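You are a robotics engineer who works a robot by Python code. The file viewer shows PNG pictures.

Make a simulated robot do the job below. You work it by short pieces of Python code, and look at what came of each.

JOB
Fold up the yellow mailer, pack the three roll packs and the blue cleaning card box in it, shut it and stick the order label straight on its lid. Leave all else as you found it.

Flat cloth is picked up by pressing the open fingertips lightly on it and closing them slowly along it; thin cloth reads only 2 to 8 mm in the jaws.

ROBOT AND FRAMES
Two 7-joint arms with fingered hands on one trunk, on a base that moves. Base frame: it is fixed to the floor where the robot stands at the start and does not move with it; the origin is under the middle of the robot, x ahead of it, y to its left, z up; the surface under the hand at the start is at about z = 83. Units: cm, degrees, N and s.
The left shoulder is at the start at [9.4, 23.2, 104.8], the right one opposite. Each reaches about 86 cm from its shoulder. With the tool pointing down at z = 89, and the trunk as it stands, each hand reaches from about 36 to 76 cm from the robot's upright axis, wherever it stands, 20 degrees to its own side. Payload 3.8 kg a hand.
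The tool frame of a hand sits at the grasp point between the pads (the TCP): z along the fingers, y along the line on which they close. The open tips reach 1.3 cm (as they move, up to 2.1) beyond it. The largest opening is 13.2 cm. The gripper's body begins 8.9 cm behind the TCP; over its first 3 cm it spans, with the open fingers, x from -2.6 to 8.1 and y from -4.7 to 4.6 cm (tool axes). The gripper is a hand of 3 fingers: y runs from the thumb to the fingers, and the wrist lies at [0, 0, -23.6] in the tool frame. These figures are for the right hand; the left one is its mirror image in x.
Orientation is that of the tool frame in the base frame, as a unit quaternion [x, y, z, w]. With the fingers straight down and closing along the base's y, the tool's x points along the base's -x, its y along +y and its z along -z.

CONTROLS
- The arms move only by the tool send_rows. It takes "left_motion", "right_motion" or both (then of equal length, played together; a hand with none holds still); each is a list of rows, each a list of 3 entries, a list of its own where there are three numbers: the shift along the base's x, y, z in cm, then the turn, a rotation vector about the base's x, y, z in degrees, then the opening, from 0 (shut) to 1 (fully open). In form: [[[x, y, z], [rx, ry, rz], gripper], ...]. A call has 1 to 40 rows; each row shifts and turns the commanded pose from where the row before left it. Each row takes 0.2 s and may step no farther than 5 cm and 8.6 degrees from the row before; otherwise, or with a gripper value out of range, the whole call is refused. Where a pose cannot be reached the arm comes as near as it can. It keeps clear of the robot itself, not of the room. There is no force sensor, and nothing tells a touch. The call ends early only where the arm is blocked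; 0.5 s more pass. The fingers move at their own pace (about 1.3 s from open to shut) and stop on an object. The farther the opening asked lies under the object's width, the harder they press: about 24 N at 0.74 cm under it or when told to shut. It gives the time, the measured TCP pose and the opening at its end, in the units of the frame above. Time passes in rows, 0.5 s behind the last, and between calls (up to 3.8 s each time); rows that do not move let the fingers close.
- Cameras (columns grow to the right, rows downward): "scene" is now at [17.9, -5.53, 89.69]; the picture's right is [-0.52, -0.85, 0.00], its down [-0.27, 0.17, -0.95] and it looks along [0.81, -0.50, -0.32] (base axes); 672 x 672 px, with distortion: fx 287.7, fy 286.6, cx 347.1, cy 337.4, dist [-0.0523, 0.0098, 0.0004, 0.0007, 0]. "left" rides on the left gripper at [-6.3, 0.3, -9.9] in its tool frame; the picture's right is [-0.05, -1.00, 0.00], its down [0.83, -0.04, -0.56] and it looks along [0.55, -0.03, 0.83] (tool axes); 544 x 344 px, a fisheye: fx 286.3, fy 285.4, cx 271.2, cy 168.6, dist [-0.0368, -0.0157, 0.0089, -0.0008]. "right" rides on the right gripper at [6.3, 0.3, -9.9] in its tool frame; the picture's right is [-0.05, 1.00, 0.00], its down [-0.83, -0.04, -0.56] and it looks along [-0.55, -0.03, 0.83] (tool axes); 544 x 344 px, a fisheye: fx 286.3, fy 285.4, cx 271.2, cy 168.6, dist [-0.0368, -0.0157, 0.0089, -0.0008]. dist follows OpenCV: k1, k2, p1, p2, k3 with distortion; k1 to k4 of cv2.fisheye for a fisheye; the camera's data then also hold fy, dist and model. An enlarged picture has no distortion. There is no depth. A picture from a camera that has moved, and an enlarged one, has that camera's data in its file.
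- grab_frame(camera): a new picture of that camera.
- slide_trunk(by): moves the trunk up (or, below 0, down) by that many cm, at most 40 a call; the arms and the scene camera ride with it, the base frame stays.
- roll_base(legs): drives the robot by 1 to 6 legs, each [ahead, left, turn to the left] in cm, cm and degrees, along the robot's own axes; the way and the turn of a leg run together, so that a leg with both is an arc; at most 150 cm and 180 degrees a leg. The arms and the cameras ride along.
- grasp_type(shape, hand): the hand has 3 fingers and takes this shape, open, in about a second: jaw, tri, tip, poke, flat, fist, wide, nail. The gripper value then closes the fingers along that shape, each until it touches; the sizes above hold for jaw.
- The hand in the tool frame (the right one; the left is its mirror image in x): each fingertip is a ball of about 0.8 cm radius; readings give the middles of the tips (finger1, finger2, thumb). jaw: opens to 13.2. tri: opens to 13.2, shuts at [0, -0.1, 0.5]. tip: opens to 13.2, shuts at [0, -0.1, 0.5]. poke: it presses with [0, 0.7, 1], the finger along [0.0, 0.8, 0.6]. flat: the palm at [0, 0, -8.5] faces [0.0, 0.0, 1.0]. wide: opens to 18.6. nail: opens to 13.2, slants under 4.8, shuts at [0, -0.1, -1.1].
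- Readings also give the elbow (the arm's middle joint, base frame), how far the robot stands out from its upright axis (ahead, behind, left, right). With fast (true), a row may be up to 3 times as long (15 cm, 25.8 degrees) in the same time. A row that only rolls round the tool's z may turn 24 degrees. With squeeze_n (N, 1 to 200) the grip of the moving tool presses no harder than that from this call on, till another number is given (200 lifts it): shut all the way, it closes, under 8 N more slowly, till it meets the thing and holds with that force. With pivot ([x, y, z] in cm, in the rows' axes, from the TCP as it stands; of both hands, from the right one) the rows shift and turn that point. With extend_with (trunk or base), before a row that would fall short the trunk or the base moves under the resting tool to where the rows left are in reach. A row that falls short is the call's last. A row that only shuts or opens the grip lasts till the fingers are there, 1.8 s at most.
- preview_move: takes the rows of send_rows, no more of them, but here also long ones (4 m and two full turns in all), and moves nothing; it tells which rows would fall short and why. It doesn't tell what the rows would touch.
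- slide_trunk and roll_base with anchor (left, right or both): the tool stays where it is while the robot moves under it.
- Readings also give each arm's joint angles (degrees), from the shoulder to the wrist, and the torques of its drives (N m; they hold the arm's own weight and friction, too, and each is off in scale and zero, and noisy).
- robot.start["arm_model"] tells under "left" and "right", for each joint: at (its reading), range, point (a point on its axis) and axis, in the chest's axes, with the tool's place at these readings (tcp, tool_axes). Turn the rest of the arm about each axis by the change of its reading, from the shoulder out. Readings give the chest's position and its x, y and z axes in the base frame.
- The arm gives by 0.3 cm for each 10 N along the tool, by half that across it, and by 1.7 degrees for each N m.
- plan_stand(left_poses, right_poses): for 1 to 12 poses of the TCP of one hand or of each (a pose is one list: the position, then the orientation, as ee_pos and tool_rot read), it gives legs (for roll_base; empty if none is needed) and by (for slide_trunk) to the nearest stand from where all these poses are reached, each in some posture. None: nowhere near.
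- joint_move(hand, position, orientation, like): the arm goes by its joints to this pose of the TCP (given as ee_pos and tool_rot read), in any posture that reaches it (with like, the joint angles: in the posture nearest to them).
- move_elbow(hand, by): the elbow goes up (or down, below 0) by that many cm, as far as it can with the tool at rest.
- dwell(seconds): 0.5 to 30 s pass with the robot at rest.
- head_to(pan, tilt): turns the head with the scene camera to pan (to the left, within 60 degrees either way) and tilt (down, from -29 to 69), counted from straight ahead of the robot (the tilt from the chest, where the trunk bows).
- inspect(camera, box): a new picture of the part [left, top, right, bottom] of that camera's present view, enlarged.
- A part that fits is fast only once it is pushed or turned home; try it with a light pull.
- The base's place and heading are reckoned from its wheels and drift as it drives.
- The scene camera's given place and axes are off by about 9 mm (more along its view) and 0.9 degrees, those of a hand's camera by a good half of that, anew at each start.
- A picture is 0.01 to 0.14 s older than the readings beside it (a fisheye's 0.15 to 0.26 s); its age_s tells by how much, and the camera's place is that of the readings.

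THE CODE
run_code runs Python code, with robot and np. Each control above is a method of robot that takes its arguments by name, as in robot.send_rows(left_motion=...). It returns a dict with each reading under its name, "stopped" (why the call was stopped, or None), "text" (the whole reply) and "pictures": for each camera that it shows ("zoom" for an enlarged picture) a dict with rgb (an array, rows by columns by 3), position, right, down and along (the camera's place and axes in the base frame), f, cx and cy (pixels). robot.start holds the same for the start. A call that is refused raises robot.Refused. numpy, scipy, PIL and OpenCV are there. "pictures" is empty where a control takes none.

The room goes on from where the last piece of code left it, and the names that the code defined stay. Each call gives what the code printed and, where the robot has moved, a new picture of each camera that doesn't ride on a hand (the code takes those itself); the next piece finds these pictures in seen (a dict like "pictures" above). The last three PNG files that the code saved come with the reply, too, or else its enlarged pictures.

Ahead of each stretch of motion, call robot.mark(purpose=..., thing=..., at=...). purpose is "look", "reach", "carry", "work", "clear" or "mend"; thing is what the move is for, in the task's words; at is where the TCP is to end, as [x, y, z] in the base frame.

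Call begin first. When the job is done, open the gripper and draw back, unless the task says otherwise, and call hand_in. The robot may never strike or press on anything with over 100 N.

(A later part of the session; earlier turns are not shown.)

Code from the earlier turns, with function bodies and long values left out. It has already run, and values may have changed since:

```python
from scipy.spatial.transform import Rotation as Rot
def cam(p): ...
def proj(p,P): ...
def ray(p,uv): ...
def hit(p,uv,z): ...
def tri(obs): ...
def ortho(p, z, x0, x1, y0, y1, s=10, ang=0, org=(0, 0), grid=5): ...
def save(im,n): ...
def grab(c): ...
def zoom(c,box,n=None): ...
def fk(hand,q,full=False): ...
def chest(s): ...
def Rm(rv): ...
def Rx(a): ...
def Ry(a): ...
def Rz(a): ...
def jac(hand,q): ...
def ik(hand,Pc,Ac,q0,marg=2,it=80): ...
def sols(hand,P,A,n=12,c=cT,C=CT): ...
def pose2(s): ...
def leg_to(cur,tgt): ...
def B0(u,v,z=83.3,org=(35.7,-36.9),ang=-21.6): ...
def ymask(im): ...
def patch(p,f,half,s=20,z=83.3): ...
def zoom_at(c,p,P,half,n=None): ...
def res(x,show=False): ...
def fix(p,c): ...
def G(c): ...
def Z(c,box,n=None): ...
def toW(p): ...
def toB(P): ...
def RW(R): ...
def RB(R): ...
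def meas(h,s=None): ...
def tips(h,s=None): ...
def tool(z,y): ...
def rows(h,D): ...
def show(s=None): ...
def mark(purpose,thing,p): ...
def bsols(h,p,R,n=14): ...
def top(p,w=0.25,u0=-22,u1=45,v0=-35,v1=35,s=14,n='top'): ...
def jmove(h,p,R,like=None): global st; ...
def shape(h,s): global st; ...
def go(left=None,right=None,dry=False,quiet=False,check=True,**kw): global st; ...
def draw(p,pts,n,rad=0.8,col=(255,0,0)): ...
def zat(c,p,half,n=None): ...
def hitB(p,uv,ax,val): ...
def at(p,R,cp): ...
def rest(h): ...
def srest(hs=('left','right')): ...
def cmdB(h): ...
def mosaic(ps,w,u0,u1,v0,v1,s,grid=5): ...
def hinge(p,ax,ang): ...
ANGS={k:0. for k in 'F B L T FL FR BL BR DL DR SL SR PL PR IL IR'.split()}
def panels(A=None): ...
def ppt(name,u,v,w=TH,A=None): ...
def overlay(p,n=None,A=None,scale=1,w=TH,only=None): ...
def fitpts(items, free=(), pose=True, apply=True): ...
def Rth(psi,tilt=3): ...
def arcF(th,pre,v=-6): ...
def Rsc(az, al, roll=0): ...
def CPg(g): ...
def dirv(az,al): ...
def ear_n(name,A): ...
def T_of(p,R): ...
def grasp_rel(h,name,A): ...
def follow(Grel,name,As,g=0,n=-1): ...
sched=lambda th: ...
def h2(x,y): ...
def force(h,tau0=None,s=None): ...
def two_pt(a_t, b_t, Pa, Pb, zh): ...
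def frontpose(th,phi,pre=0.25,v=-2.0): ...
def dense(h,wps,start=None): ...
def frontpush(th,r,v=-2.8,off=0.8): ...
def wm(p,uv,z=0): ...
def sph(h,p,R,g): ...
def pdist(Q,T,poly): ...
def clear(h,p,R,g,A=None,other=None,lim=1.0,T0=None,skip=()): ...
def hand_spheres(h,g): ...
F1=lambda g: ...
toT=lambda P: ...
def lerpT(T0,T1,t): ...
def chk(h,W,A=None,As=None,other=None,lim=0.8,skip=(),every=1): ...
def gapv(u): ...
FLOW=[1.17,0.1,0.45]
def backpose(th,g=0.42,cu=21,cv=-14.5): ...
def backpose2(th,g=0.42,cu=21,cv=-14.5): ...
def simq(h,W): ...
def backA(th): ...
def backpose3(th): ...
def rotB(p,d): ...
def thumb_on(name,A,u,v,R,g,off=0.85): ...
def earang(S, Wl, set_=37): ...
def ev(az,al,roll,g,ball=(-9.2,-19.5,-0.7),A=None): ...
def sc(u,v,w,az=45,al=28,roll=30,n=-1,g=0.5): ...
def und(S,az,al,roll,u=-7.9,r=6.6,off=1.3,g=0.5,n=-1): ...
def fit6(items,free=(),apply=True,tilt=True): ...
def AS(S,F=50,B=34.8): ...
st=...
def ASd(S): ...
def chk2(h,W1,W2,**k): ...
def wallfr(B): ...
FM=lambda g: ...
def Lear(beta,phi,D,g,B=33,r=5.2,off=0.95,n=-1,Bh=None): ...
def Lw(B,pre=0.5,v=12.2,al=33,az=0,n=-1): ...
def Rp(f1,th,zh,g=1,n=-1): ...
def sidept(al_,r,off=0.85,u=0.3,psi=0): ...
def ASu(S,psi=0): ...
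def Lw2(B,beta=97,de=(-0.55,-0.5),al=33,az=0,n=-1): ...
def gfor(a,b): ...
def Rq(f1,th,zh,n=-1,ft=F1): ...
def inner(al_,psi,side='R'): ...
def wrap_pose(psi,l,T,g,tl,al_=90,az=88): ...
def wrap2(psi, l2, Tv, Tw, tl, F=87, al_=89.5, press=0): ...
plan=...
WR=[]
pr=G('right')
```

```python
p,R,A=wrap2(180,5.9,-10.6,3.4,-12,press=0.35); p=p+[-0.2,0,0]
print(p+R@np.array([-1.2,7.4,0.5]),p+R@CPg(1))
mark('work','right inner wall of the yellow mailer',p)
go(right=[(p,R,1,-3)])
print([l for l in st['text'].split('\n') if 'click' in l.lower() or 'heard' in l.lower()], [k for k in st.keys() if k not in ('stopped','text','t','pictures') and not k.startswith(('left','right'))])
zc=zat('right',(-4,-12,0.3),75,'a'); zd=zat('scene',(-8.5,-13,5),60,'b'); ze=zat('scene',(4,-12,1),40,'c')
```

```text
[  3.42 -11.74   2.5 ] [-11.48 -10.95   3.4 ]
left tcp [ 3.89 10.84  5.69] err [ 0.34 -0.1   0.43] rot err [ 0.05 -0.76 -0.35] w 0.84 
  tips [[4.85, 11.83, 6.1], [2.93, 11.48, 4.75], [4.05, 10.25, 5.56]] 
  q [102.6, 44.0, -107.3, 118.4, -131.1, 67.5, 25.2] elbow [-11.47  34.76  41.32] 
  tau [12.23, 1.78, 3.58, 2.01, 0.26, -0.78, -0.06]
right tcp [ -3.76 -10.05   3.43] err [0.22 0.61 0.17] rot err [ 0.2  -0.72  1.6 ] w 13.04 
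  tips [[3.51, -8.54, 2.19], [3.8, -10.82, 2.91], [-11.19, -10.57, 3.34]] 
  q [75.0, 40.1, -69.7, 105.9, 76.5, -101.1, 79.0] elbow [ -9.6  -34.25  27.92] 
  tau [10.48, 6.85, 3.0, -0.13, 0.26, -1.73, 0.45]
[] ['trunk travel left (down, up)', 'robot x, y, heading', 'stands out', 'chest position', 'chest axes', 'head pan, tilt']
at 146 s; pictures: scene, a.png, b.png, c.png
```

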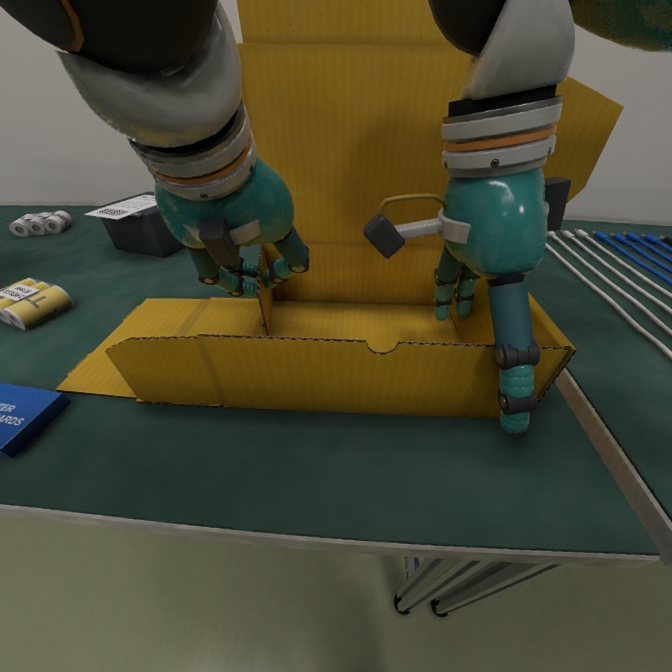

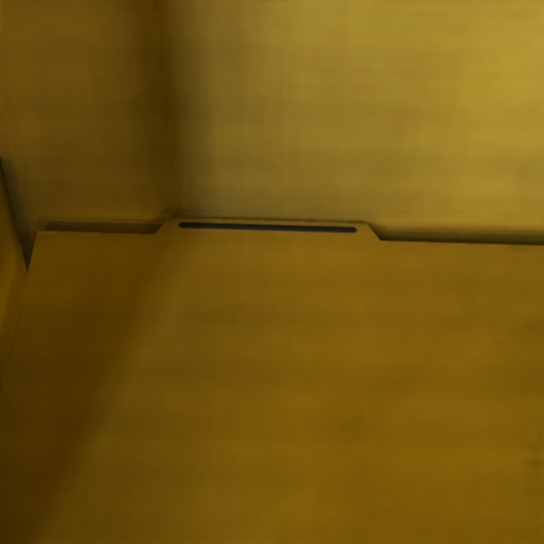

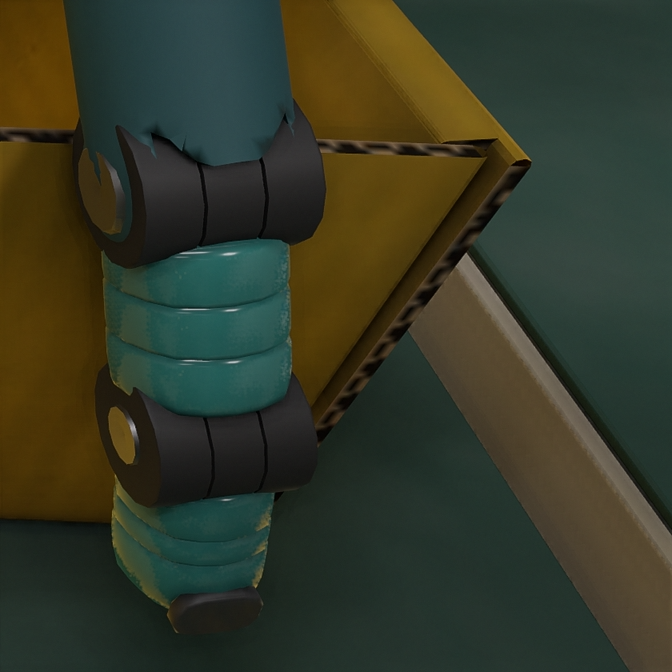

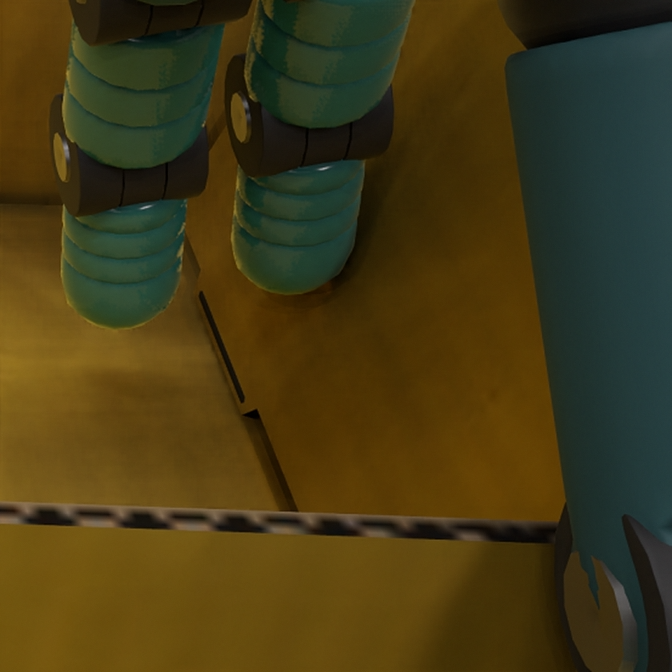

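```python
pL,RL=cmdB('left'); pR,RR=cmdB('right'); f2=lambda p,R:p+R@np.array([-1.2,7.4,0.5]); print(f2(pR,RR))
WL=[(pL+[-0.15,-0.2,-0.5],RL,0,-2)]
WR=[(pR+[0,0.6,-0.25],RR,1,-1),(pR+[0,0.55,-0.8],RR,1,-1),(pR+[0,-0.4,-0.6],RR,1,-2),(pR+[0,-1.3,-0.4],RR,1,-3)]
mark('work','tabs of the right inner wall of the yellow mailer',WR[-1][0])
go(left=WL,right=WR)
print([l for l in st['text'].split('\n') if 'click' in l.lower() or 'heard' in l.lower()])
zc=zat('right',(-4,-12.4,0.3),75,'a'); zd=zat('scene',(-8.5,-13.4,5),60,'b'); ze=zat('scene',(4,-12.4,1),40,'c')
```

```text
[  3.42 -11.74   2.5 ]
left tcp [ 3.75 10.45  5.55] err [ 0.35 -0.29  0.79] rot err [-0.16 -0.82 -0.41] w 0.86 
  tips [[4.75, 11.38, 5.98], [2.87, 11.3, 4.69], [3.79, 9.97, 5.4]] 
  q [102.3, 43.4, -107.1, 118.3, -131.5, 67.8, 25.6] elbow [-11.31  34.59  41.53] 
  tau [7.38, 1.14, 0.48, 2.16, 1.44, -0.67, -0.01]
right tcp [ -3.98 -11.43   2.87] err [-0.01  0.53  0.01] rot err [ 0.41 -0.38  2.07] w 13.1 
  tips [[3.27, -9.87, 1.59], [3.45, -12.3, 2.05], [-11.4, -12.02, 2.96]] 
  q [73.8, 41.9, -69.7, 106.9, 76.1, -100.4, 77.6] elbow [ -9.88 -35.55  27.74] 
  tau [10.72, 9.27, 3.77, -1.07, -0.3, -2.24, 0.65]
[]
at 148 s; pictures: scene, a.png, b.png, c.png
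```

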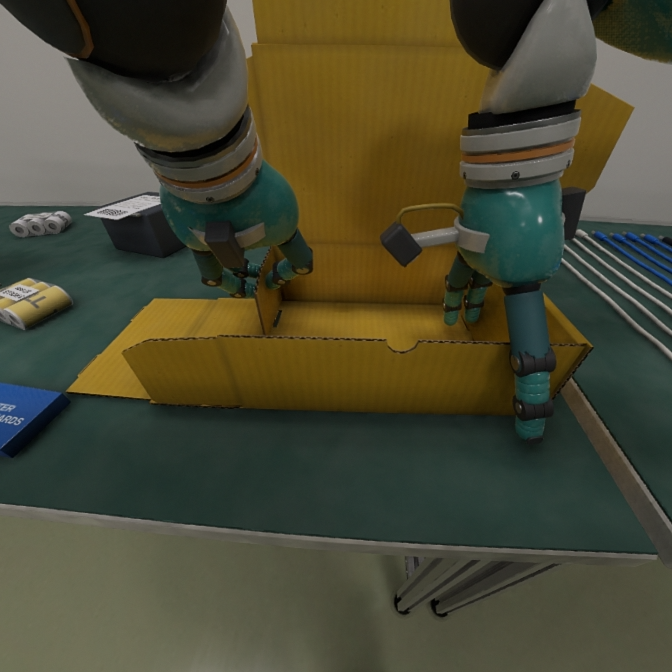

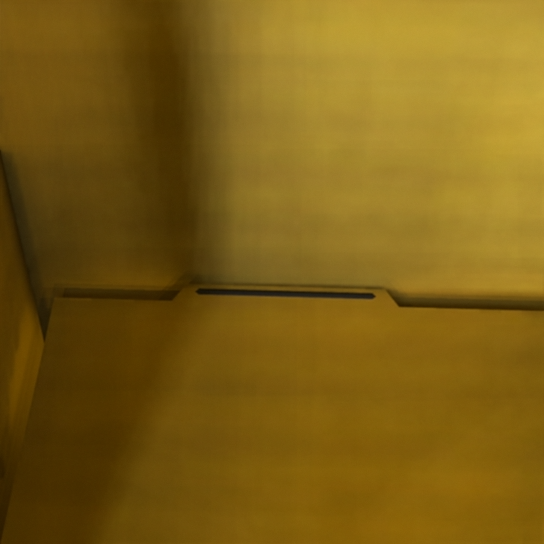

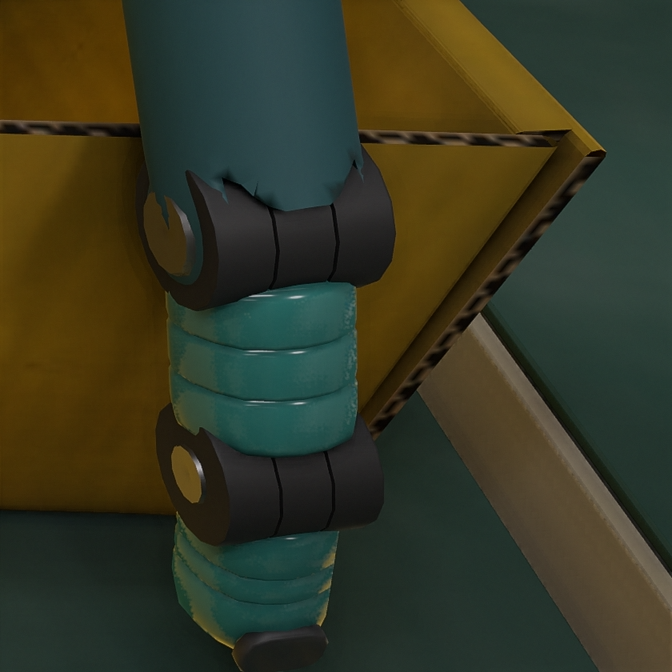

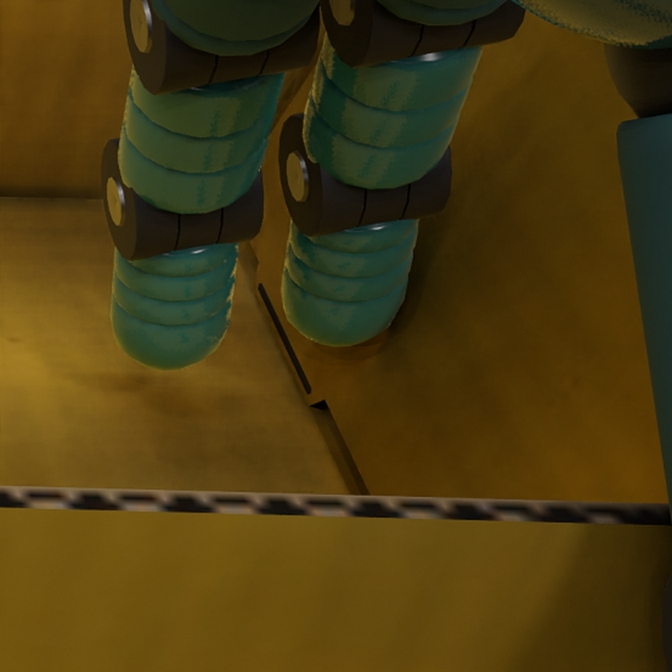

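```python
ps=G('scene'); pr=G('right'); pl=G('left'); za=zat('scene',(-8.5,0,5),150,'a'); zb=zat('scene',(0,20,2),120,'b'); overlay(pl,'c',scale=2)
```

```text
at 148 s; pictures: a.png, b.png, c.png
```

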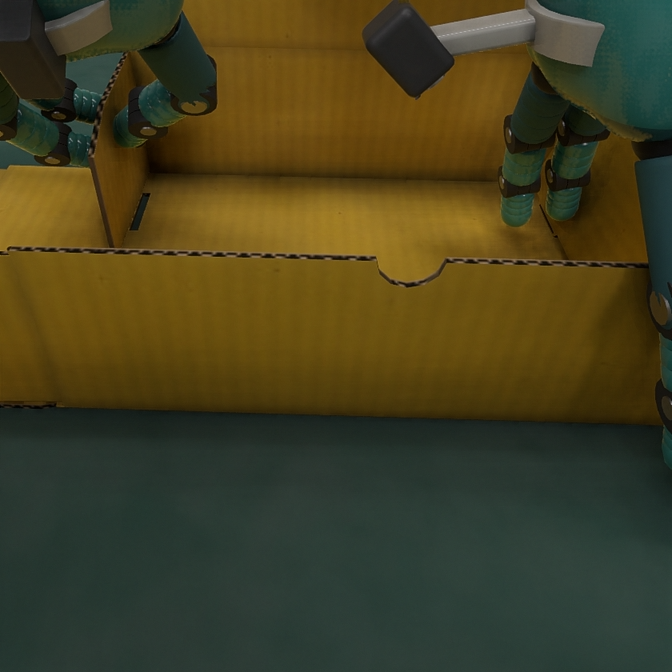

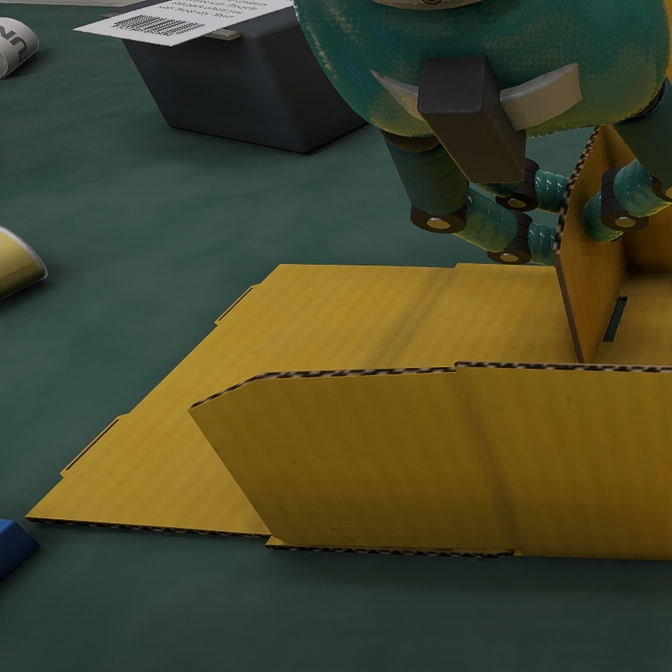

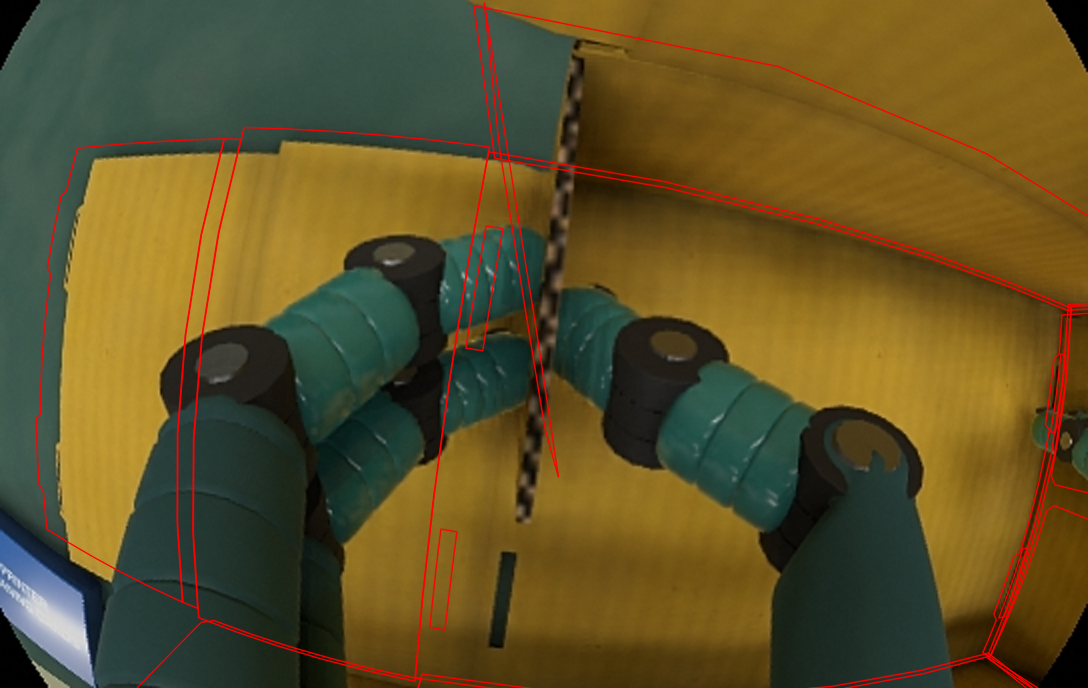

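```python
ANGS.update(F=91,B=90.5,SR=87,PR=88,IR=84,BL=92)
fit6([(zb,(603,341),'base',2.7,12.68),(zb,(615,341),'base',2.7,12.2),(zb,(620,297),'base',6.2,12.68),(zb,(26,516),'IL',-7.85,29.85),(zb,(279,264),'IL',7.85,29.85),(zb,(457,263),'SL',8.57,21.25),(zb,(265,545),'SL',-8.57,21.25),
      (zb,(456,364),'F',-16.5,12.8,0.135),(za,(377,258),'F',-16.5,1.1,0.135),(za,(445,261),'F',-16.5,-1.1,0.135),(zd,(557,141),'F',-16.5,-12.8,0.135),(zd,(605,153),'SR',-8.57,-21.25,0),(zb,(582,361),'BL',8.8,20.6,0.135),(ps,h2(1115,85),'L',33.05,-12.05)][:-1],free=['F','SR','BL'],tilt=False)
print(toB(tips('right')),cmdB('right')[0],toB(tips('left')))
for nm,z_,uv in[('tab rear, near end',ze,(311,405)),('tab rear, far end',ze,(257,283)),('tab front a',zc,(190,284)),('tab front b',zc,(387,290)),('corner',zc,(53,299))]:
    print(nm,hitB(z_,uv,2,0.27))
```

```text
d pose [ 0.18 -2.07  0.92] lift,roll,pitch [ 0.  0. -0.] {'F': 90.5, 'SR': 89.2, 'BL': 88.4} 
 res [0.05 0.1  0.12 0.09 0.16 0.09 0.06 0.03 0.04 0.02 0.08 0.06 0.27]
[[  2.96  -7.85   1.59]
 [  3.1  -10.28   2.05]
 [-11.74  -9.76   2.96]] [-4.32 -9.82  2.86] [[ 4.79 13.38  5.98]
 [ 2.91 13.33  4.69]
 [ 3.8  11.98  5.4 ]]
tab rear, near end [[  3.12 -10.11   0.27]]
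tab rear, far end [[  6.07 -10.16   0.27]]
tab front a [[ -5.58 -10.31   0.27]]
tab front b [[ -2.65 -10.33   0.27]]
corner [[ -7.7  -10.67   0.27]]
at 148 s; pictures: none, as the robot has not moved
```

```python
ANGS.update(SR=88.5,PR=88,IR=79)
def spin(phi,zu,zv,f=(3.1,-10.45,2.1),g=1,n=-1):
    z=np.array([zu,zv,-np.sqrt(1-zu*zu-zv*zv)]); R=tool(z,[np.cos(np.radians(phi)),np.sin(np.radians(phi)),0])
    return (at(f,R,[-1.2,0.8+6.6*g,0.5]),R,g,n)
WR=[spin(2,-0.17,-0.2,(2.9,-10.45,2.1)),spin(9,-0.23,-0.2,(2.8,-10.45,2.1)),spin(17,-0.23,-0.2,(2.8,-10.45,2.1)),spin(25,-0.19,-0.21,(2.8,-10.45,2.1)),spin(55,-0.02,-0.22,(2.8,-10.45,2.1),n=-4),spin(88,0.15,-0.2,(2.8,-10.4,2.15),n=-4)]
for P,R,g in dense('right',WR):
    p=toB(P); R_=RB(R); c=clear('right',p,R_,1,lim=0.8,other=(*cmdB('left'),0))
    S_,n_=sph('right',p,R_,1); T_,poly=panels()['IR']; d=pdist(S_[:,:3],T_,poly)-S_[:,3]; d[[i for i,x in enumerate(n_) if x.endswith('tip')]]=9
    print(np.round(p+R_@CPg(1),1),{k:v for k,v in c.items() if k not in('IR','base','table')},'links/IR',n_[int(d.argmin())],d.min().round(2),'f1 w',(p+R_@F1(1))[2].round(2))
for q,el,e in simq('right',WR)[::3]: print(q.round(),el.round(),round(e,2))
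go(right=WR,dry=True)
```

```text
[-11.8  -9.2   4.5] {'F': ('thm', 0.66)} links/IR f2d -0.13 f1 w 1.62
[-11.7 -10.9   5.8] {} links/IR f2d -0.14 f1 w 1.7
[-11.4 -13.    6.2] {'F': ('thm', 0.76)} links/IR f2d -0.15 f1 w 1.79
[-10.9 -15.    5.9] {'SR': ('thm', 0.45)} links/IR f2d -0.15 f1 w 1.82
[-10.  -16.8   5.7] {} links/IR f2d -0.08 f1 w 1.83
[ -9.1 -18.4   5.4] {} links/IR f2d -0.04 f1 w 1.83
[ -8.  -20.    5.2] {} links/IR f2d -0.07 f1 w 1.83
[ -6.8 -21.5   4.9] {} links/IR f2d -0.17 f1 w 1.83
[ -5.  -22.6   4.9] {} links/IR f2d 0.02 f1 w 1.83
[ -3.2 -23.5   4.9] {} links/IR f2d 0.1 f1 w 1.82
[ -1.3 -24.3   4.9] {} links/IR f2d 0.05 f1 w 1.8
[  0.6 -24.9   4.9] {'PR': ('f1p', 0.7)} links/IR f1d -0.16 f1 w 1.76
[  74.   41.  -68.  101.   82. -102.   75.] [-10. -33.  28.] 0.0
[  74.   45.  -68.  102.   84. -103.   50.] [-11. -35.  29.] 0.0
[ 74.  50. -70. 108.  78. -99.  28.] [-12. -37.  30.] 0.0
[ 75.  54. -73. 111.  72. -94.   4.] [-13. -39.  31.] 0.0
12 rows; every row is in reach
at 148 s; pictures: scene
```

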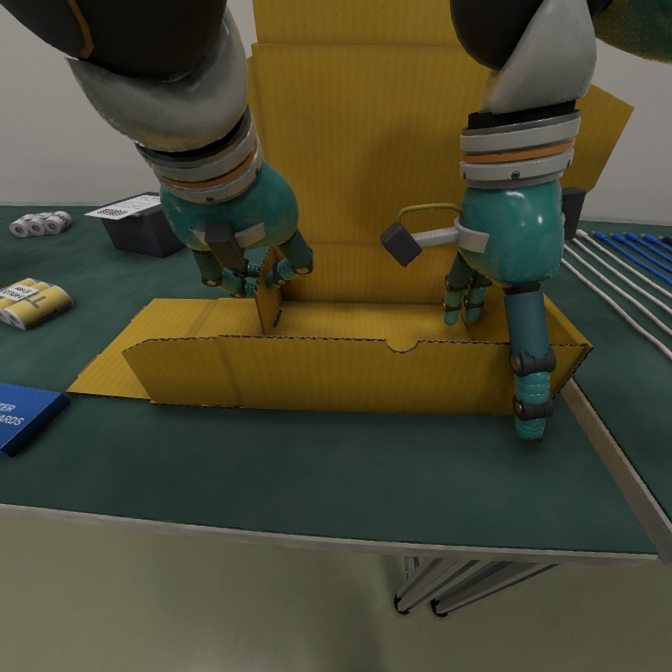

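```python
mark('mend','right inner wall of the yellow mailer',WR[-1][0])
go(right=WR)
ps=G('scene'); pr=G('right'); overlay(pr,'b',scale=2); zd=zat('scene',(-4,-12.5,5),100,'a')
```

```text
left tcp [ 3.77 12.48  5.55] err [ 0.34 -0.27  0.79] rot err [-0.07 -0.79 -0.38] w 0.86 
  tips [[4.79, 13.4, 5.99], [2.91, 13.35, 4.69], [3.8, 12.0, 5.4]] 
  q [102.2, 43.3, -107.2, 118.2, -131.5, 67.8, 25.5] elbow [-10.88  36.21  41.32] 
  tau [7.64, 1.01, 0.51, 2.28, 1.34, -0.58, 0.04]
right tcp [  1.31 -17.38   3.83] err [ 0.25  0.13 -0.03] rot err [ 0.33 -0.05  1.02] w 13.18 
  tips [[0.55, -10.0, 1.81], [2.95, -9.99, 2.17], [1.02, -24.81, 4.79]] 
  q [76.1, 57.2, -75.7, 112.4, 68.6, -88.4, -13.1] elbow [-12.96 -39.8   32.42] 
  tau [12.28, 7.65, 5.38, 0.07, -0.59, -0.77, -0.18]
at 151 s; pictures: scene, b.png, a.png
```

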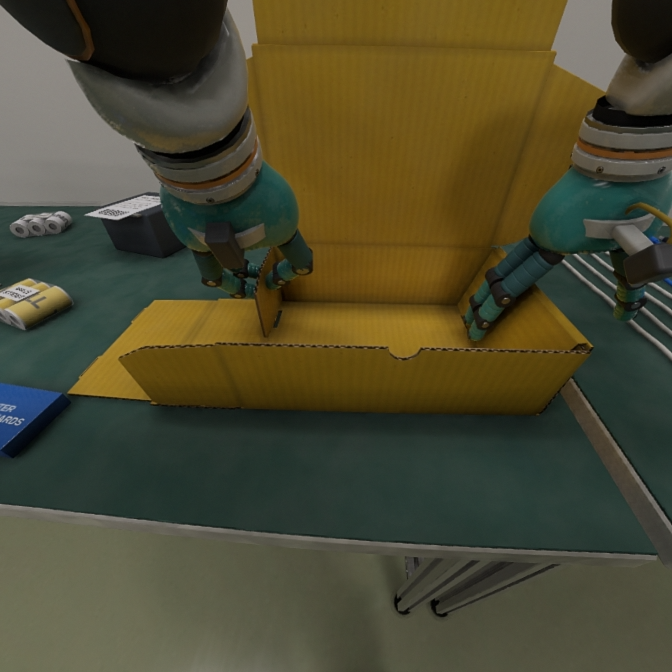

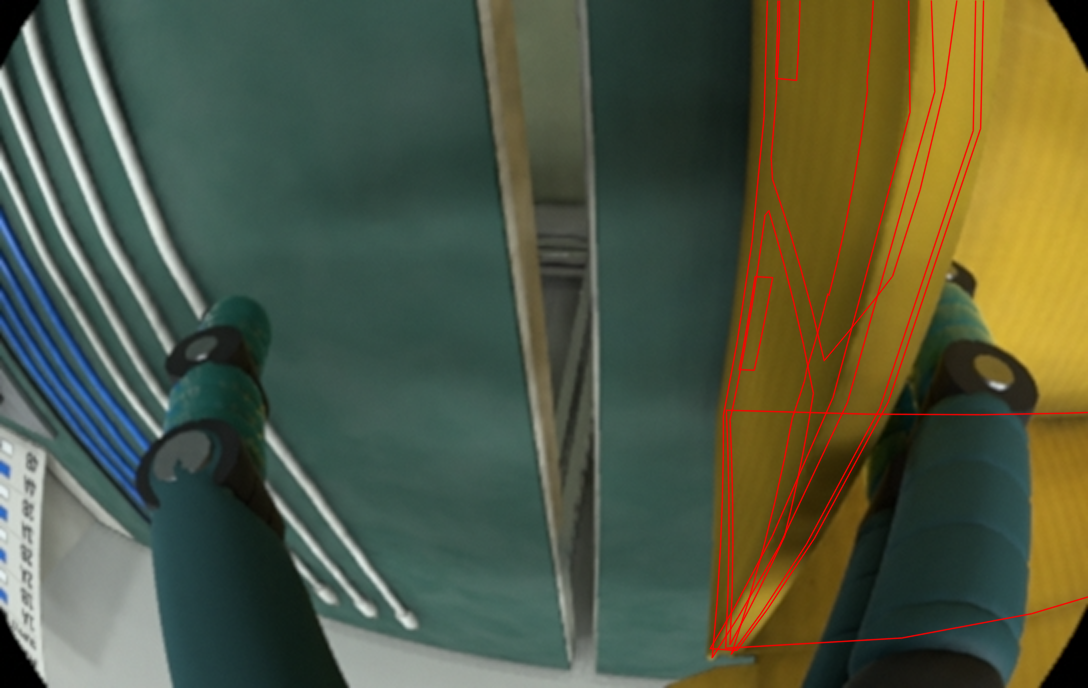

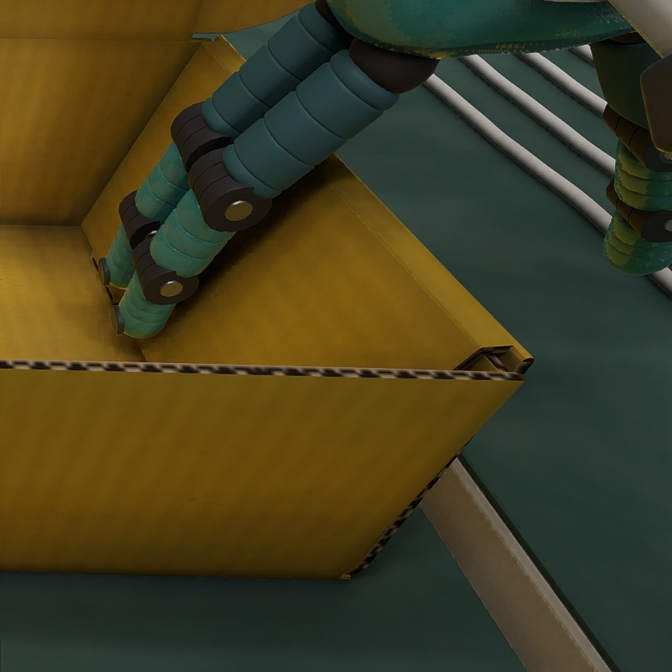

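```python
pR,RR=cmdB('right'); Rn=tool([0.15,-0.1,-0.98],[0,1,0]); pn=np.array([1.2,-12.45,2.65])
print(pR,pn+Rn@[1.2,1.5,0.5],clear('right',pn,Rn,0.15,lim=0.8))
W=[(pR+(pn-pR)*t,Rot.from_rotvec(Rot.from_matrix(Rn@RR.T).as_rotvec()*t).as_matrix()@RR,0,-1) for t in(0.2,0.4,0.6,0.8,1)]+[(pn,Rn,0,-3)]
mark('work','tabs of the right inner wall of the yellow mailer',pn)
go(right=W)
print([l for l in st['text'].split('\n') if 'click' in l.lower() or 'heard' in l.lower()])
ps=G('scene'); pr=G('right'); overlay(pr,'b',scale=2); zd=zat('scene',(-2,-12.5,4),90,'a'); ze=zat('left',(-2,-12.4,1),50,'c')
```

```text
[  1.06 -17.5    3.86] [  0.11 -11.01   1.83] {'base': ('f1tip', 0.73), 'BR': ('thtip', 0.59), 'SR': ('thtip', 0.32), 'IR': ('f1tip', -0.8)}
left tcp [ 3.77 12.5   5.54] err [ 0.35 -0.25  0.78] rot err [-0.07 -0.79 -0.38] w 0.86 
  tips [[4.79, 13.42, 5.98], [2.91, 13.37, 4.68], [3.81, 12.02, 5.39]] 
  q [102.2, 43.3, -107.2, 118.2, -131.5, 67.8, 25.5] elbow [-10.88  36.21  41.32] 
  tau [7.94, 1.64, 0.4, 2.44, 1.43, -0.56, 0.07]
right tcp [  1.46 -11.9    2.67] err [0.26 0.55 0.02] rot err [ 0.37 -0.21  0.42] w 10.55 
  tips [[0.48, -6.78, 1.04], [2.8, -6.69, 1.39], [1.63, -15.42, 2.34]] 
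  q [75.3, 51.7, -74.5, 110.0, 68.3, -85.1, -12.8] elbow [-12.06 -37.37  30.42] 
  tau [12.16, 8.25, 4.25, -0.8, -0.5, -1.89, -0.13]
[]
at 154 s; pictures: scene, b.png, a.png, c.png
```

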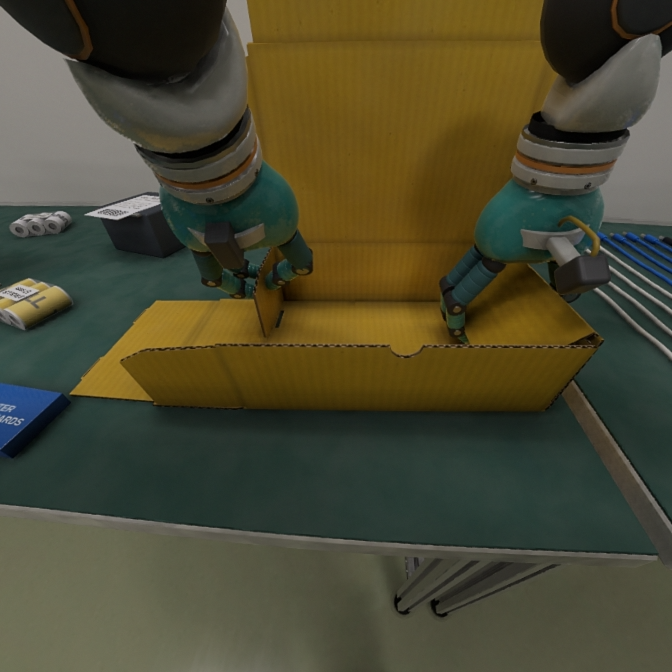

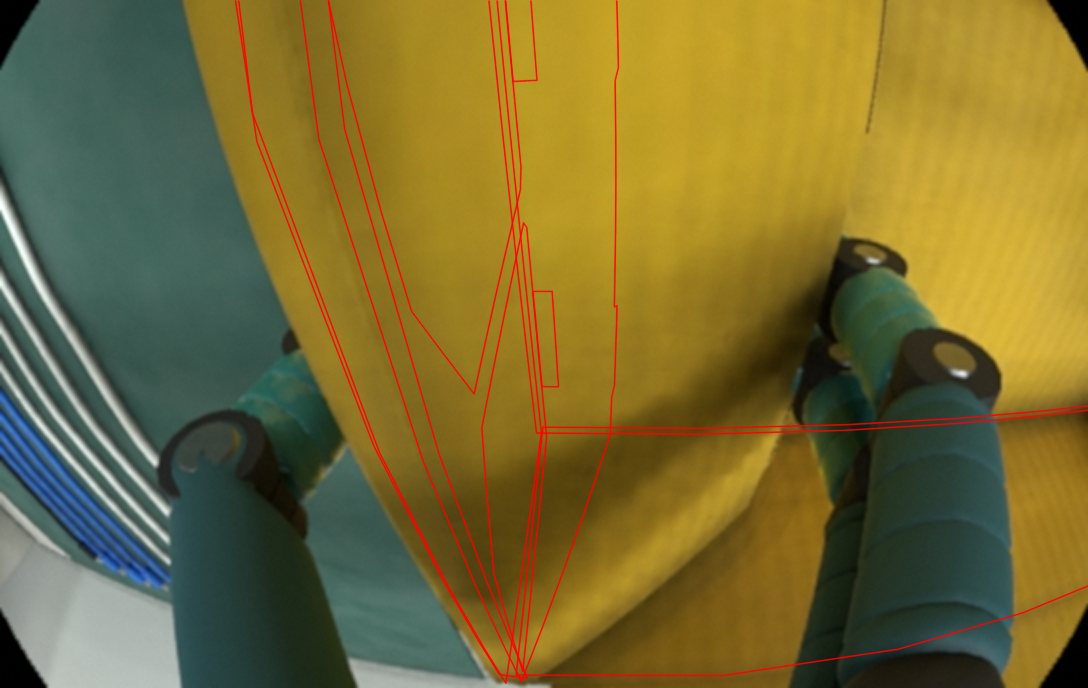

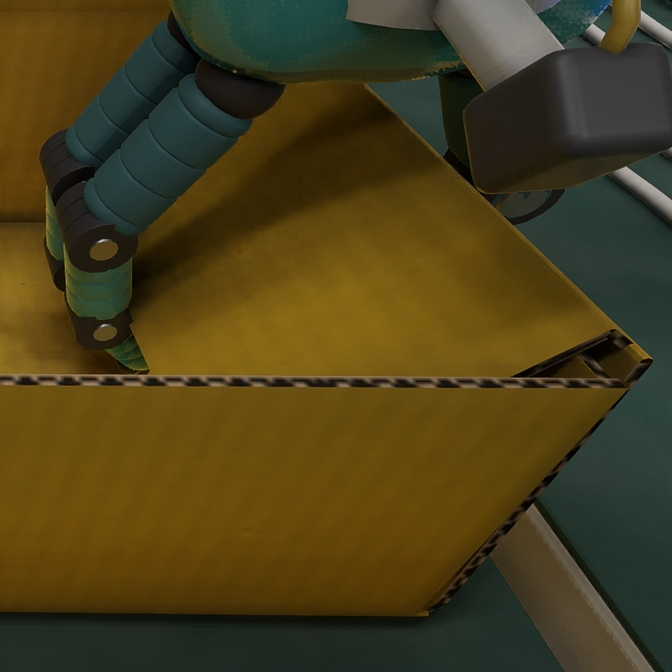

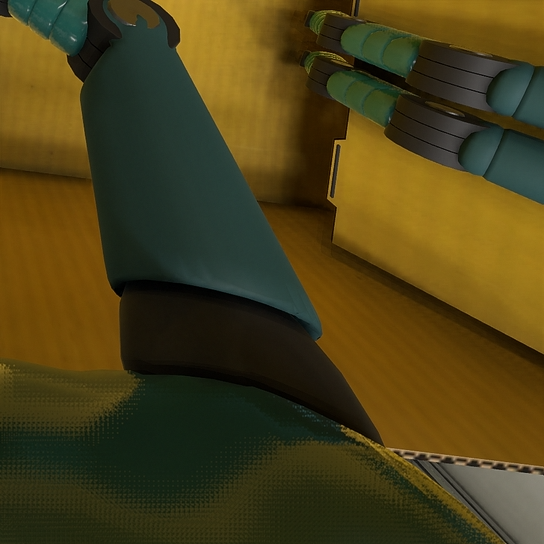

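```python
print(st['right_fingertips'],st['right_grip_width'])
P_,R_=rest('right')
def intool(uv,x):
    o,D=ray(pr,uv); Pw,Rw=meas('right'); o=Rw.T@(o-Pw); d=Rw.T@D[0]; return o+d*(x-o[0])/d[0]
for nm,uv,x in[('g1 f DIP',(933,265),2.2),('g1 f PIP',(988,370),2.25),('g1 t DIP',(203,348),1.0),('g1 t PIP',(182,456),1.05),('now f DIP',(873,254),2.2),('now f PIP',(954,360),2.25),('g.5 f DIP',(848,257),2.2),('g.5 f PIP',(967,365),2.25),('g.5 t DIP',(305,345),1.0),('g.5 t PIP',(175,457),1.05)]:
    print(nm,intool(h2(*uv),x))
zb=zat('scene',(0,20,2),120,'b'); za=zat('scene',(-6,-10,6),120,'a'); zc=zat('left',(-3,-7,2.5),45,'c')
```

```text
[[1.19, 5.24, 0.98], [-1.16, 5.32, 0.98], [-0.09, -3.47, 0.68]] 10.55
g1 f DIP [ 2.2   6.72 -2.36]
g1 f PIP [ 2.25  5.64 -5.4 ]
g1 t DIP [ 1.   -6.69 -2.04]
g1 t PIP [ 1.05 -5.49 -4.99]
now f DIP [ 2.2   5.56 -1.96]
now f PIP [ 2.25  5.16 -5.11]
g.5 f DIP [ 2.2   4.95 -2.08]
g.5 f PIP [ 2.25  5.32 -5.24]
g.5 t DIP [ 1.   -4.33 -2.12]
g.5 t PIP [ 1.05 -5.62 -5.02]
at 154 s; pictures: b.png, a.png, c.png
```

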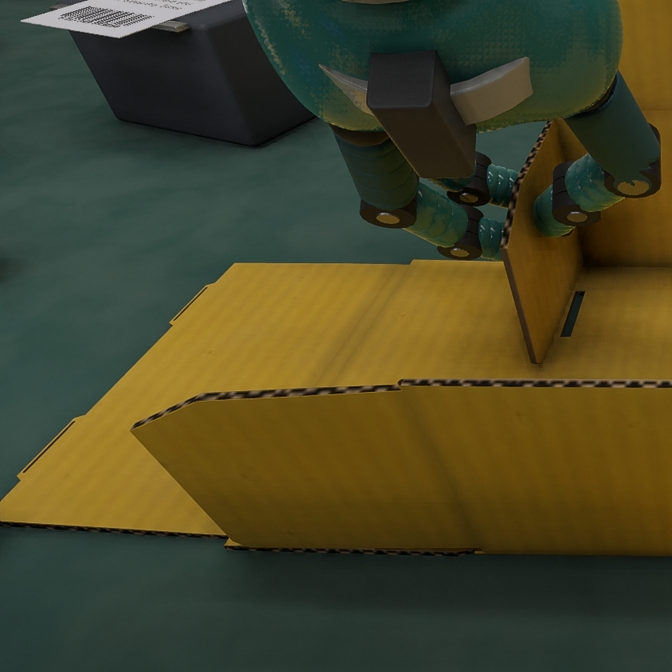

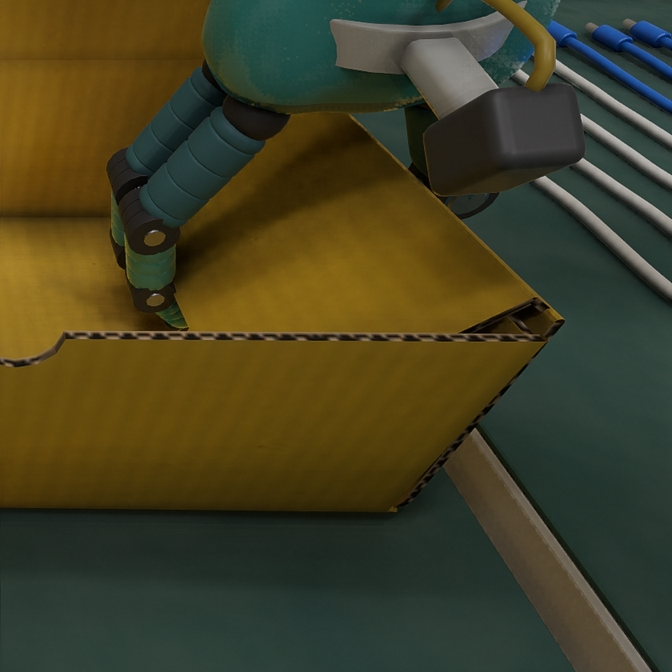

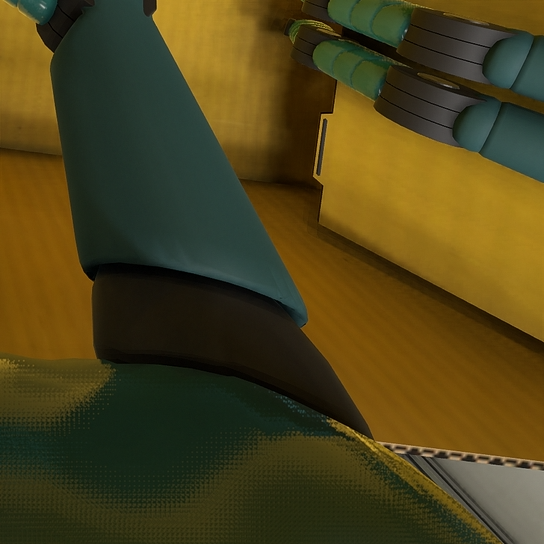

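```python
ANGS.update(PR=60,IR=66,SR=86,F=84)
fit6([(zb,(561,336),'base',2.7,12.68),(zb,(573,336),'base',2.7,12.2),(zb,(577,291),'base',6.2,12.68),(zb,(234,263),'IL',7.85,29.85),(zb,(413,260),'SL',8.57,21.25),(zb,(225,544),'SL',-8.57,21.25),
      (zb,(400,382),'F',-16.5,12.8,0.135),(za,(65,334),'F',-16.5,-1.1,0.135),(za,(547,340),'F',-16.5,-12.8,0.135),(za,(565,321),'SR',-8.57,-21.25,0),(za,(398,511),'SR',-8.57,-13.1,0.135),(za,(537,297),'IR',-8.15,-21.95,0),(zc,(318,225),'IR',-7.85,-29.85,0),(pr,h2(868,133),'IR',-3.1,-30.05,0)],free=['F','SR','PR','IR'],tilt=False)
print(toB(tips('right')),cmdB('right')[0],cmdB('left')[0],'edge',ppt('IR',0,-29.85,0))
pL,RL=cmdB('left'); RL2=tool(dirv(-35,27),Rz(-35)@[0,1,0]); hold=np.array([2.3,5.5,1.05])
WL=[(pL+[0.2,0,0.7],RL,0.3,-2),(pL+[-1.5,0,5.6],RL,0.3,-2),(np.array([2.2,8.5,10.5]),tool(dirv(-12,29),Rz(-12)@[0,1,0]),0,-3),(at(hold+[0,0.3,4],RL2,FLOW),RL2,0,-3),(at(hold+[0,0,0.5],RL2,FLOW),RL2,0,-2),(at(hold+[-0.5,0.2,-1.0],RL2,FLOW),RL2,0,-2)]
chk('left',WL,A=dict(B=81,BL=65),other=(*meas('right')[:0],toB(meas('right')[0]),RB(meas('right')[1]),0.8),lim=1.0)
go(left=WL,dry=True)
```

```text
d pose [ 0.06 -0.34  0.64] lift,roll,pitch [ 0. -0.  0.] {'F': 86.4, 'SR': 87.9, 'PR': 47.9, 'IR': 84.1} 
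 res [0.03 0.06 0.04 0.04 0.04 0.08 0.37 0.23 0.33 0.4  0.39 0.27 0.23 0.22]
[[  0.35  -6.45   1.04]
 [  2.67  -6.38   1.39]
 [  1.4  -15.1    2.34]] [  1.   -12.12   2.65] [ 3.51 13.05  4.76] edge [ 0.   -6.65  3.91]
left 0 [ 3.6 13.1  5.1] {'BL': ('f1tip', -0.8)}
left 1 [ 3.7 13.1  5.5] {'BL': ('f2tip', -0.8)}
left 2 [ 2.9 13.1  7.9] {'BL': ('f1tip', -0.48)}
left 11 [2.9 4.9 2.5] {'table': ('f2tip', 0.69), 'base': ('f2tip', 0.42)}
left 12 [2.7 5.  1.7] {'table': ('f2tip', -0.06), 'base': ('f2tip', -0.33)}
left 13 [2.4 5.1 1. ] {'table': ('f2tip', -0.81), 'base': ('f2tip', -0.79)}
14 rows; every row is in reach
at 154 s; pictures: scene
```

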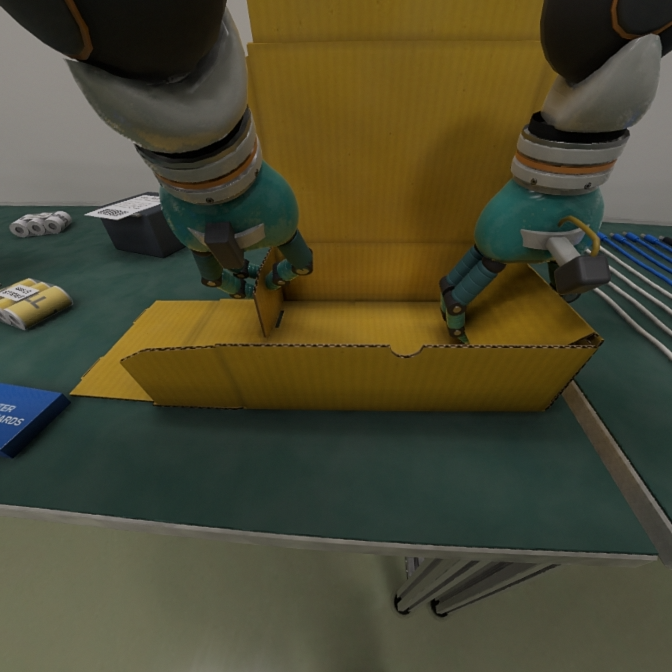

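```python
WL[0]=WL[0][:3]+(-3,)
mark('reach','floor of the yellow mailer, to hold it',WL[-1][0])
go(left=WL)
ps=G('scene'); pl=G('left'); overlay(ps,'a',scale=2); za=zat('scene',(-2,-11,6),120,'b')
```

```text
left tcp [3.42 4.98 1.79] err [ 0.99 -0.16  0.81] rot err [-0.09 -0.71 -0.15] w 0.6 
  tips [[4.74, 4.8, 2.28], [2.55, 5.54, 1.11], [3.25, 4.93, 1.93]] 
  q [100.4, 39.8, -108.8, 108.9, -125.9, 42.6, -16.0] elbow [-9.56 35.58 39.31] 
  tau [6.64, -0.63, -0.36, 4.5, 1.5, -0.48, -0.06]
right tcp [  1.22 -12.25   2.14] err [ 0.22 -0.12 -0.51] rot err [-1.96  0.3   0.56] w 4.03 
  tips [[0.17, -9.53, 1.25], [2.57, -9.14, 1.3], [1.12, -14.46, 2.24]] 
  q [75.6, 50.8, -75.6, 108.9, 68.1, -86.6, -13.0] elbow [-12.65 -36.55  30.51] 
  tau [16.98, 5.24, 10.83, 1.97, -0.77, 1.3, 0.02]
at 157 s; pictures: scene, a.png, b.png
```

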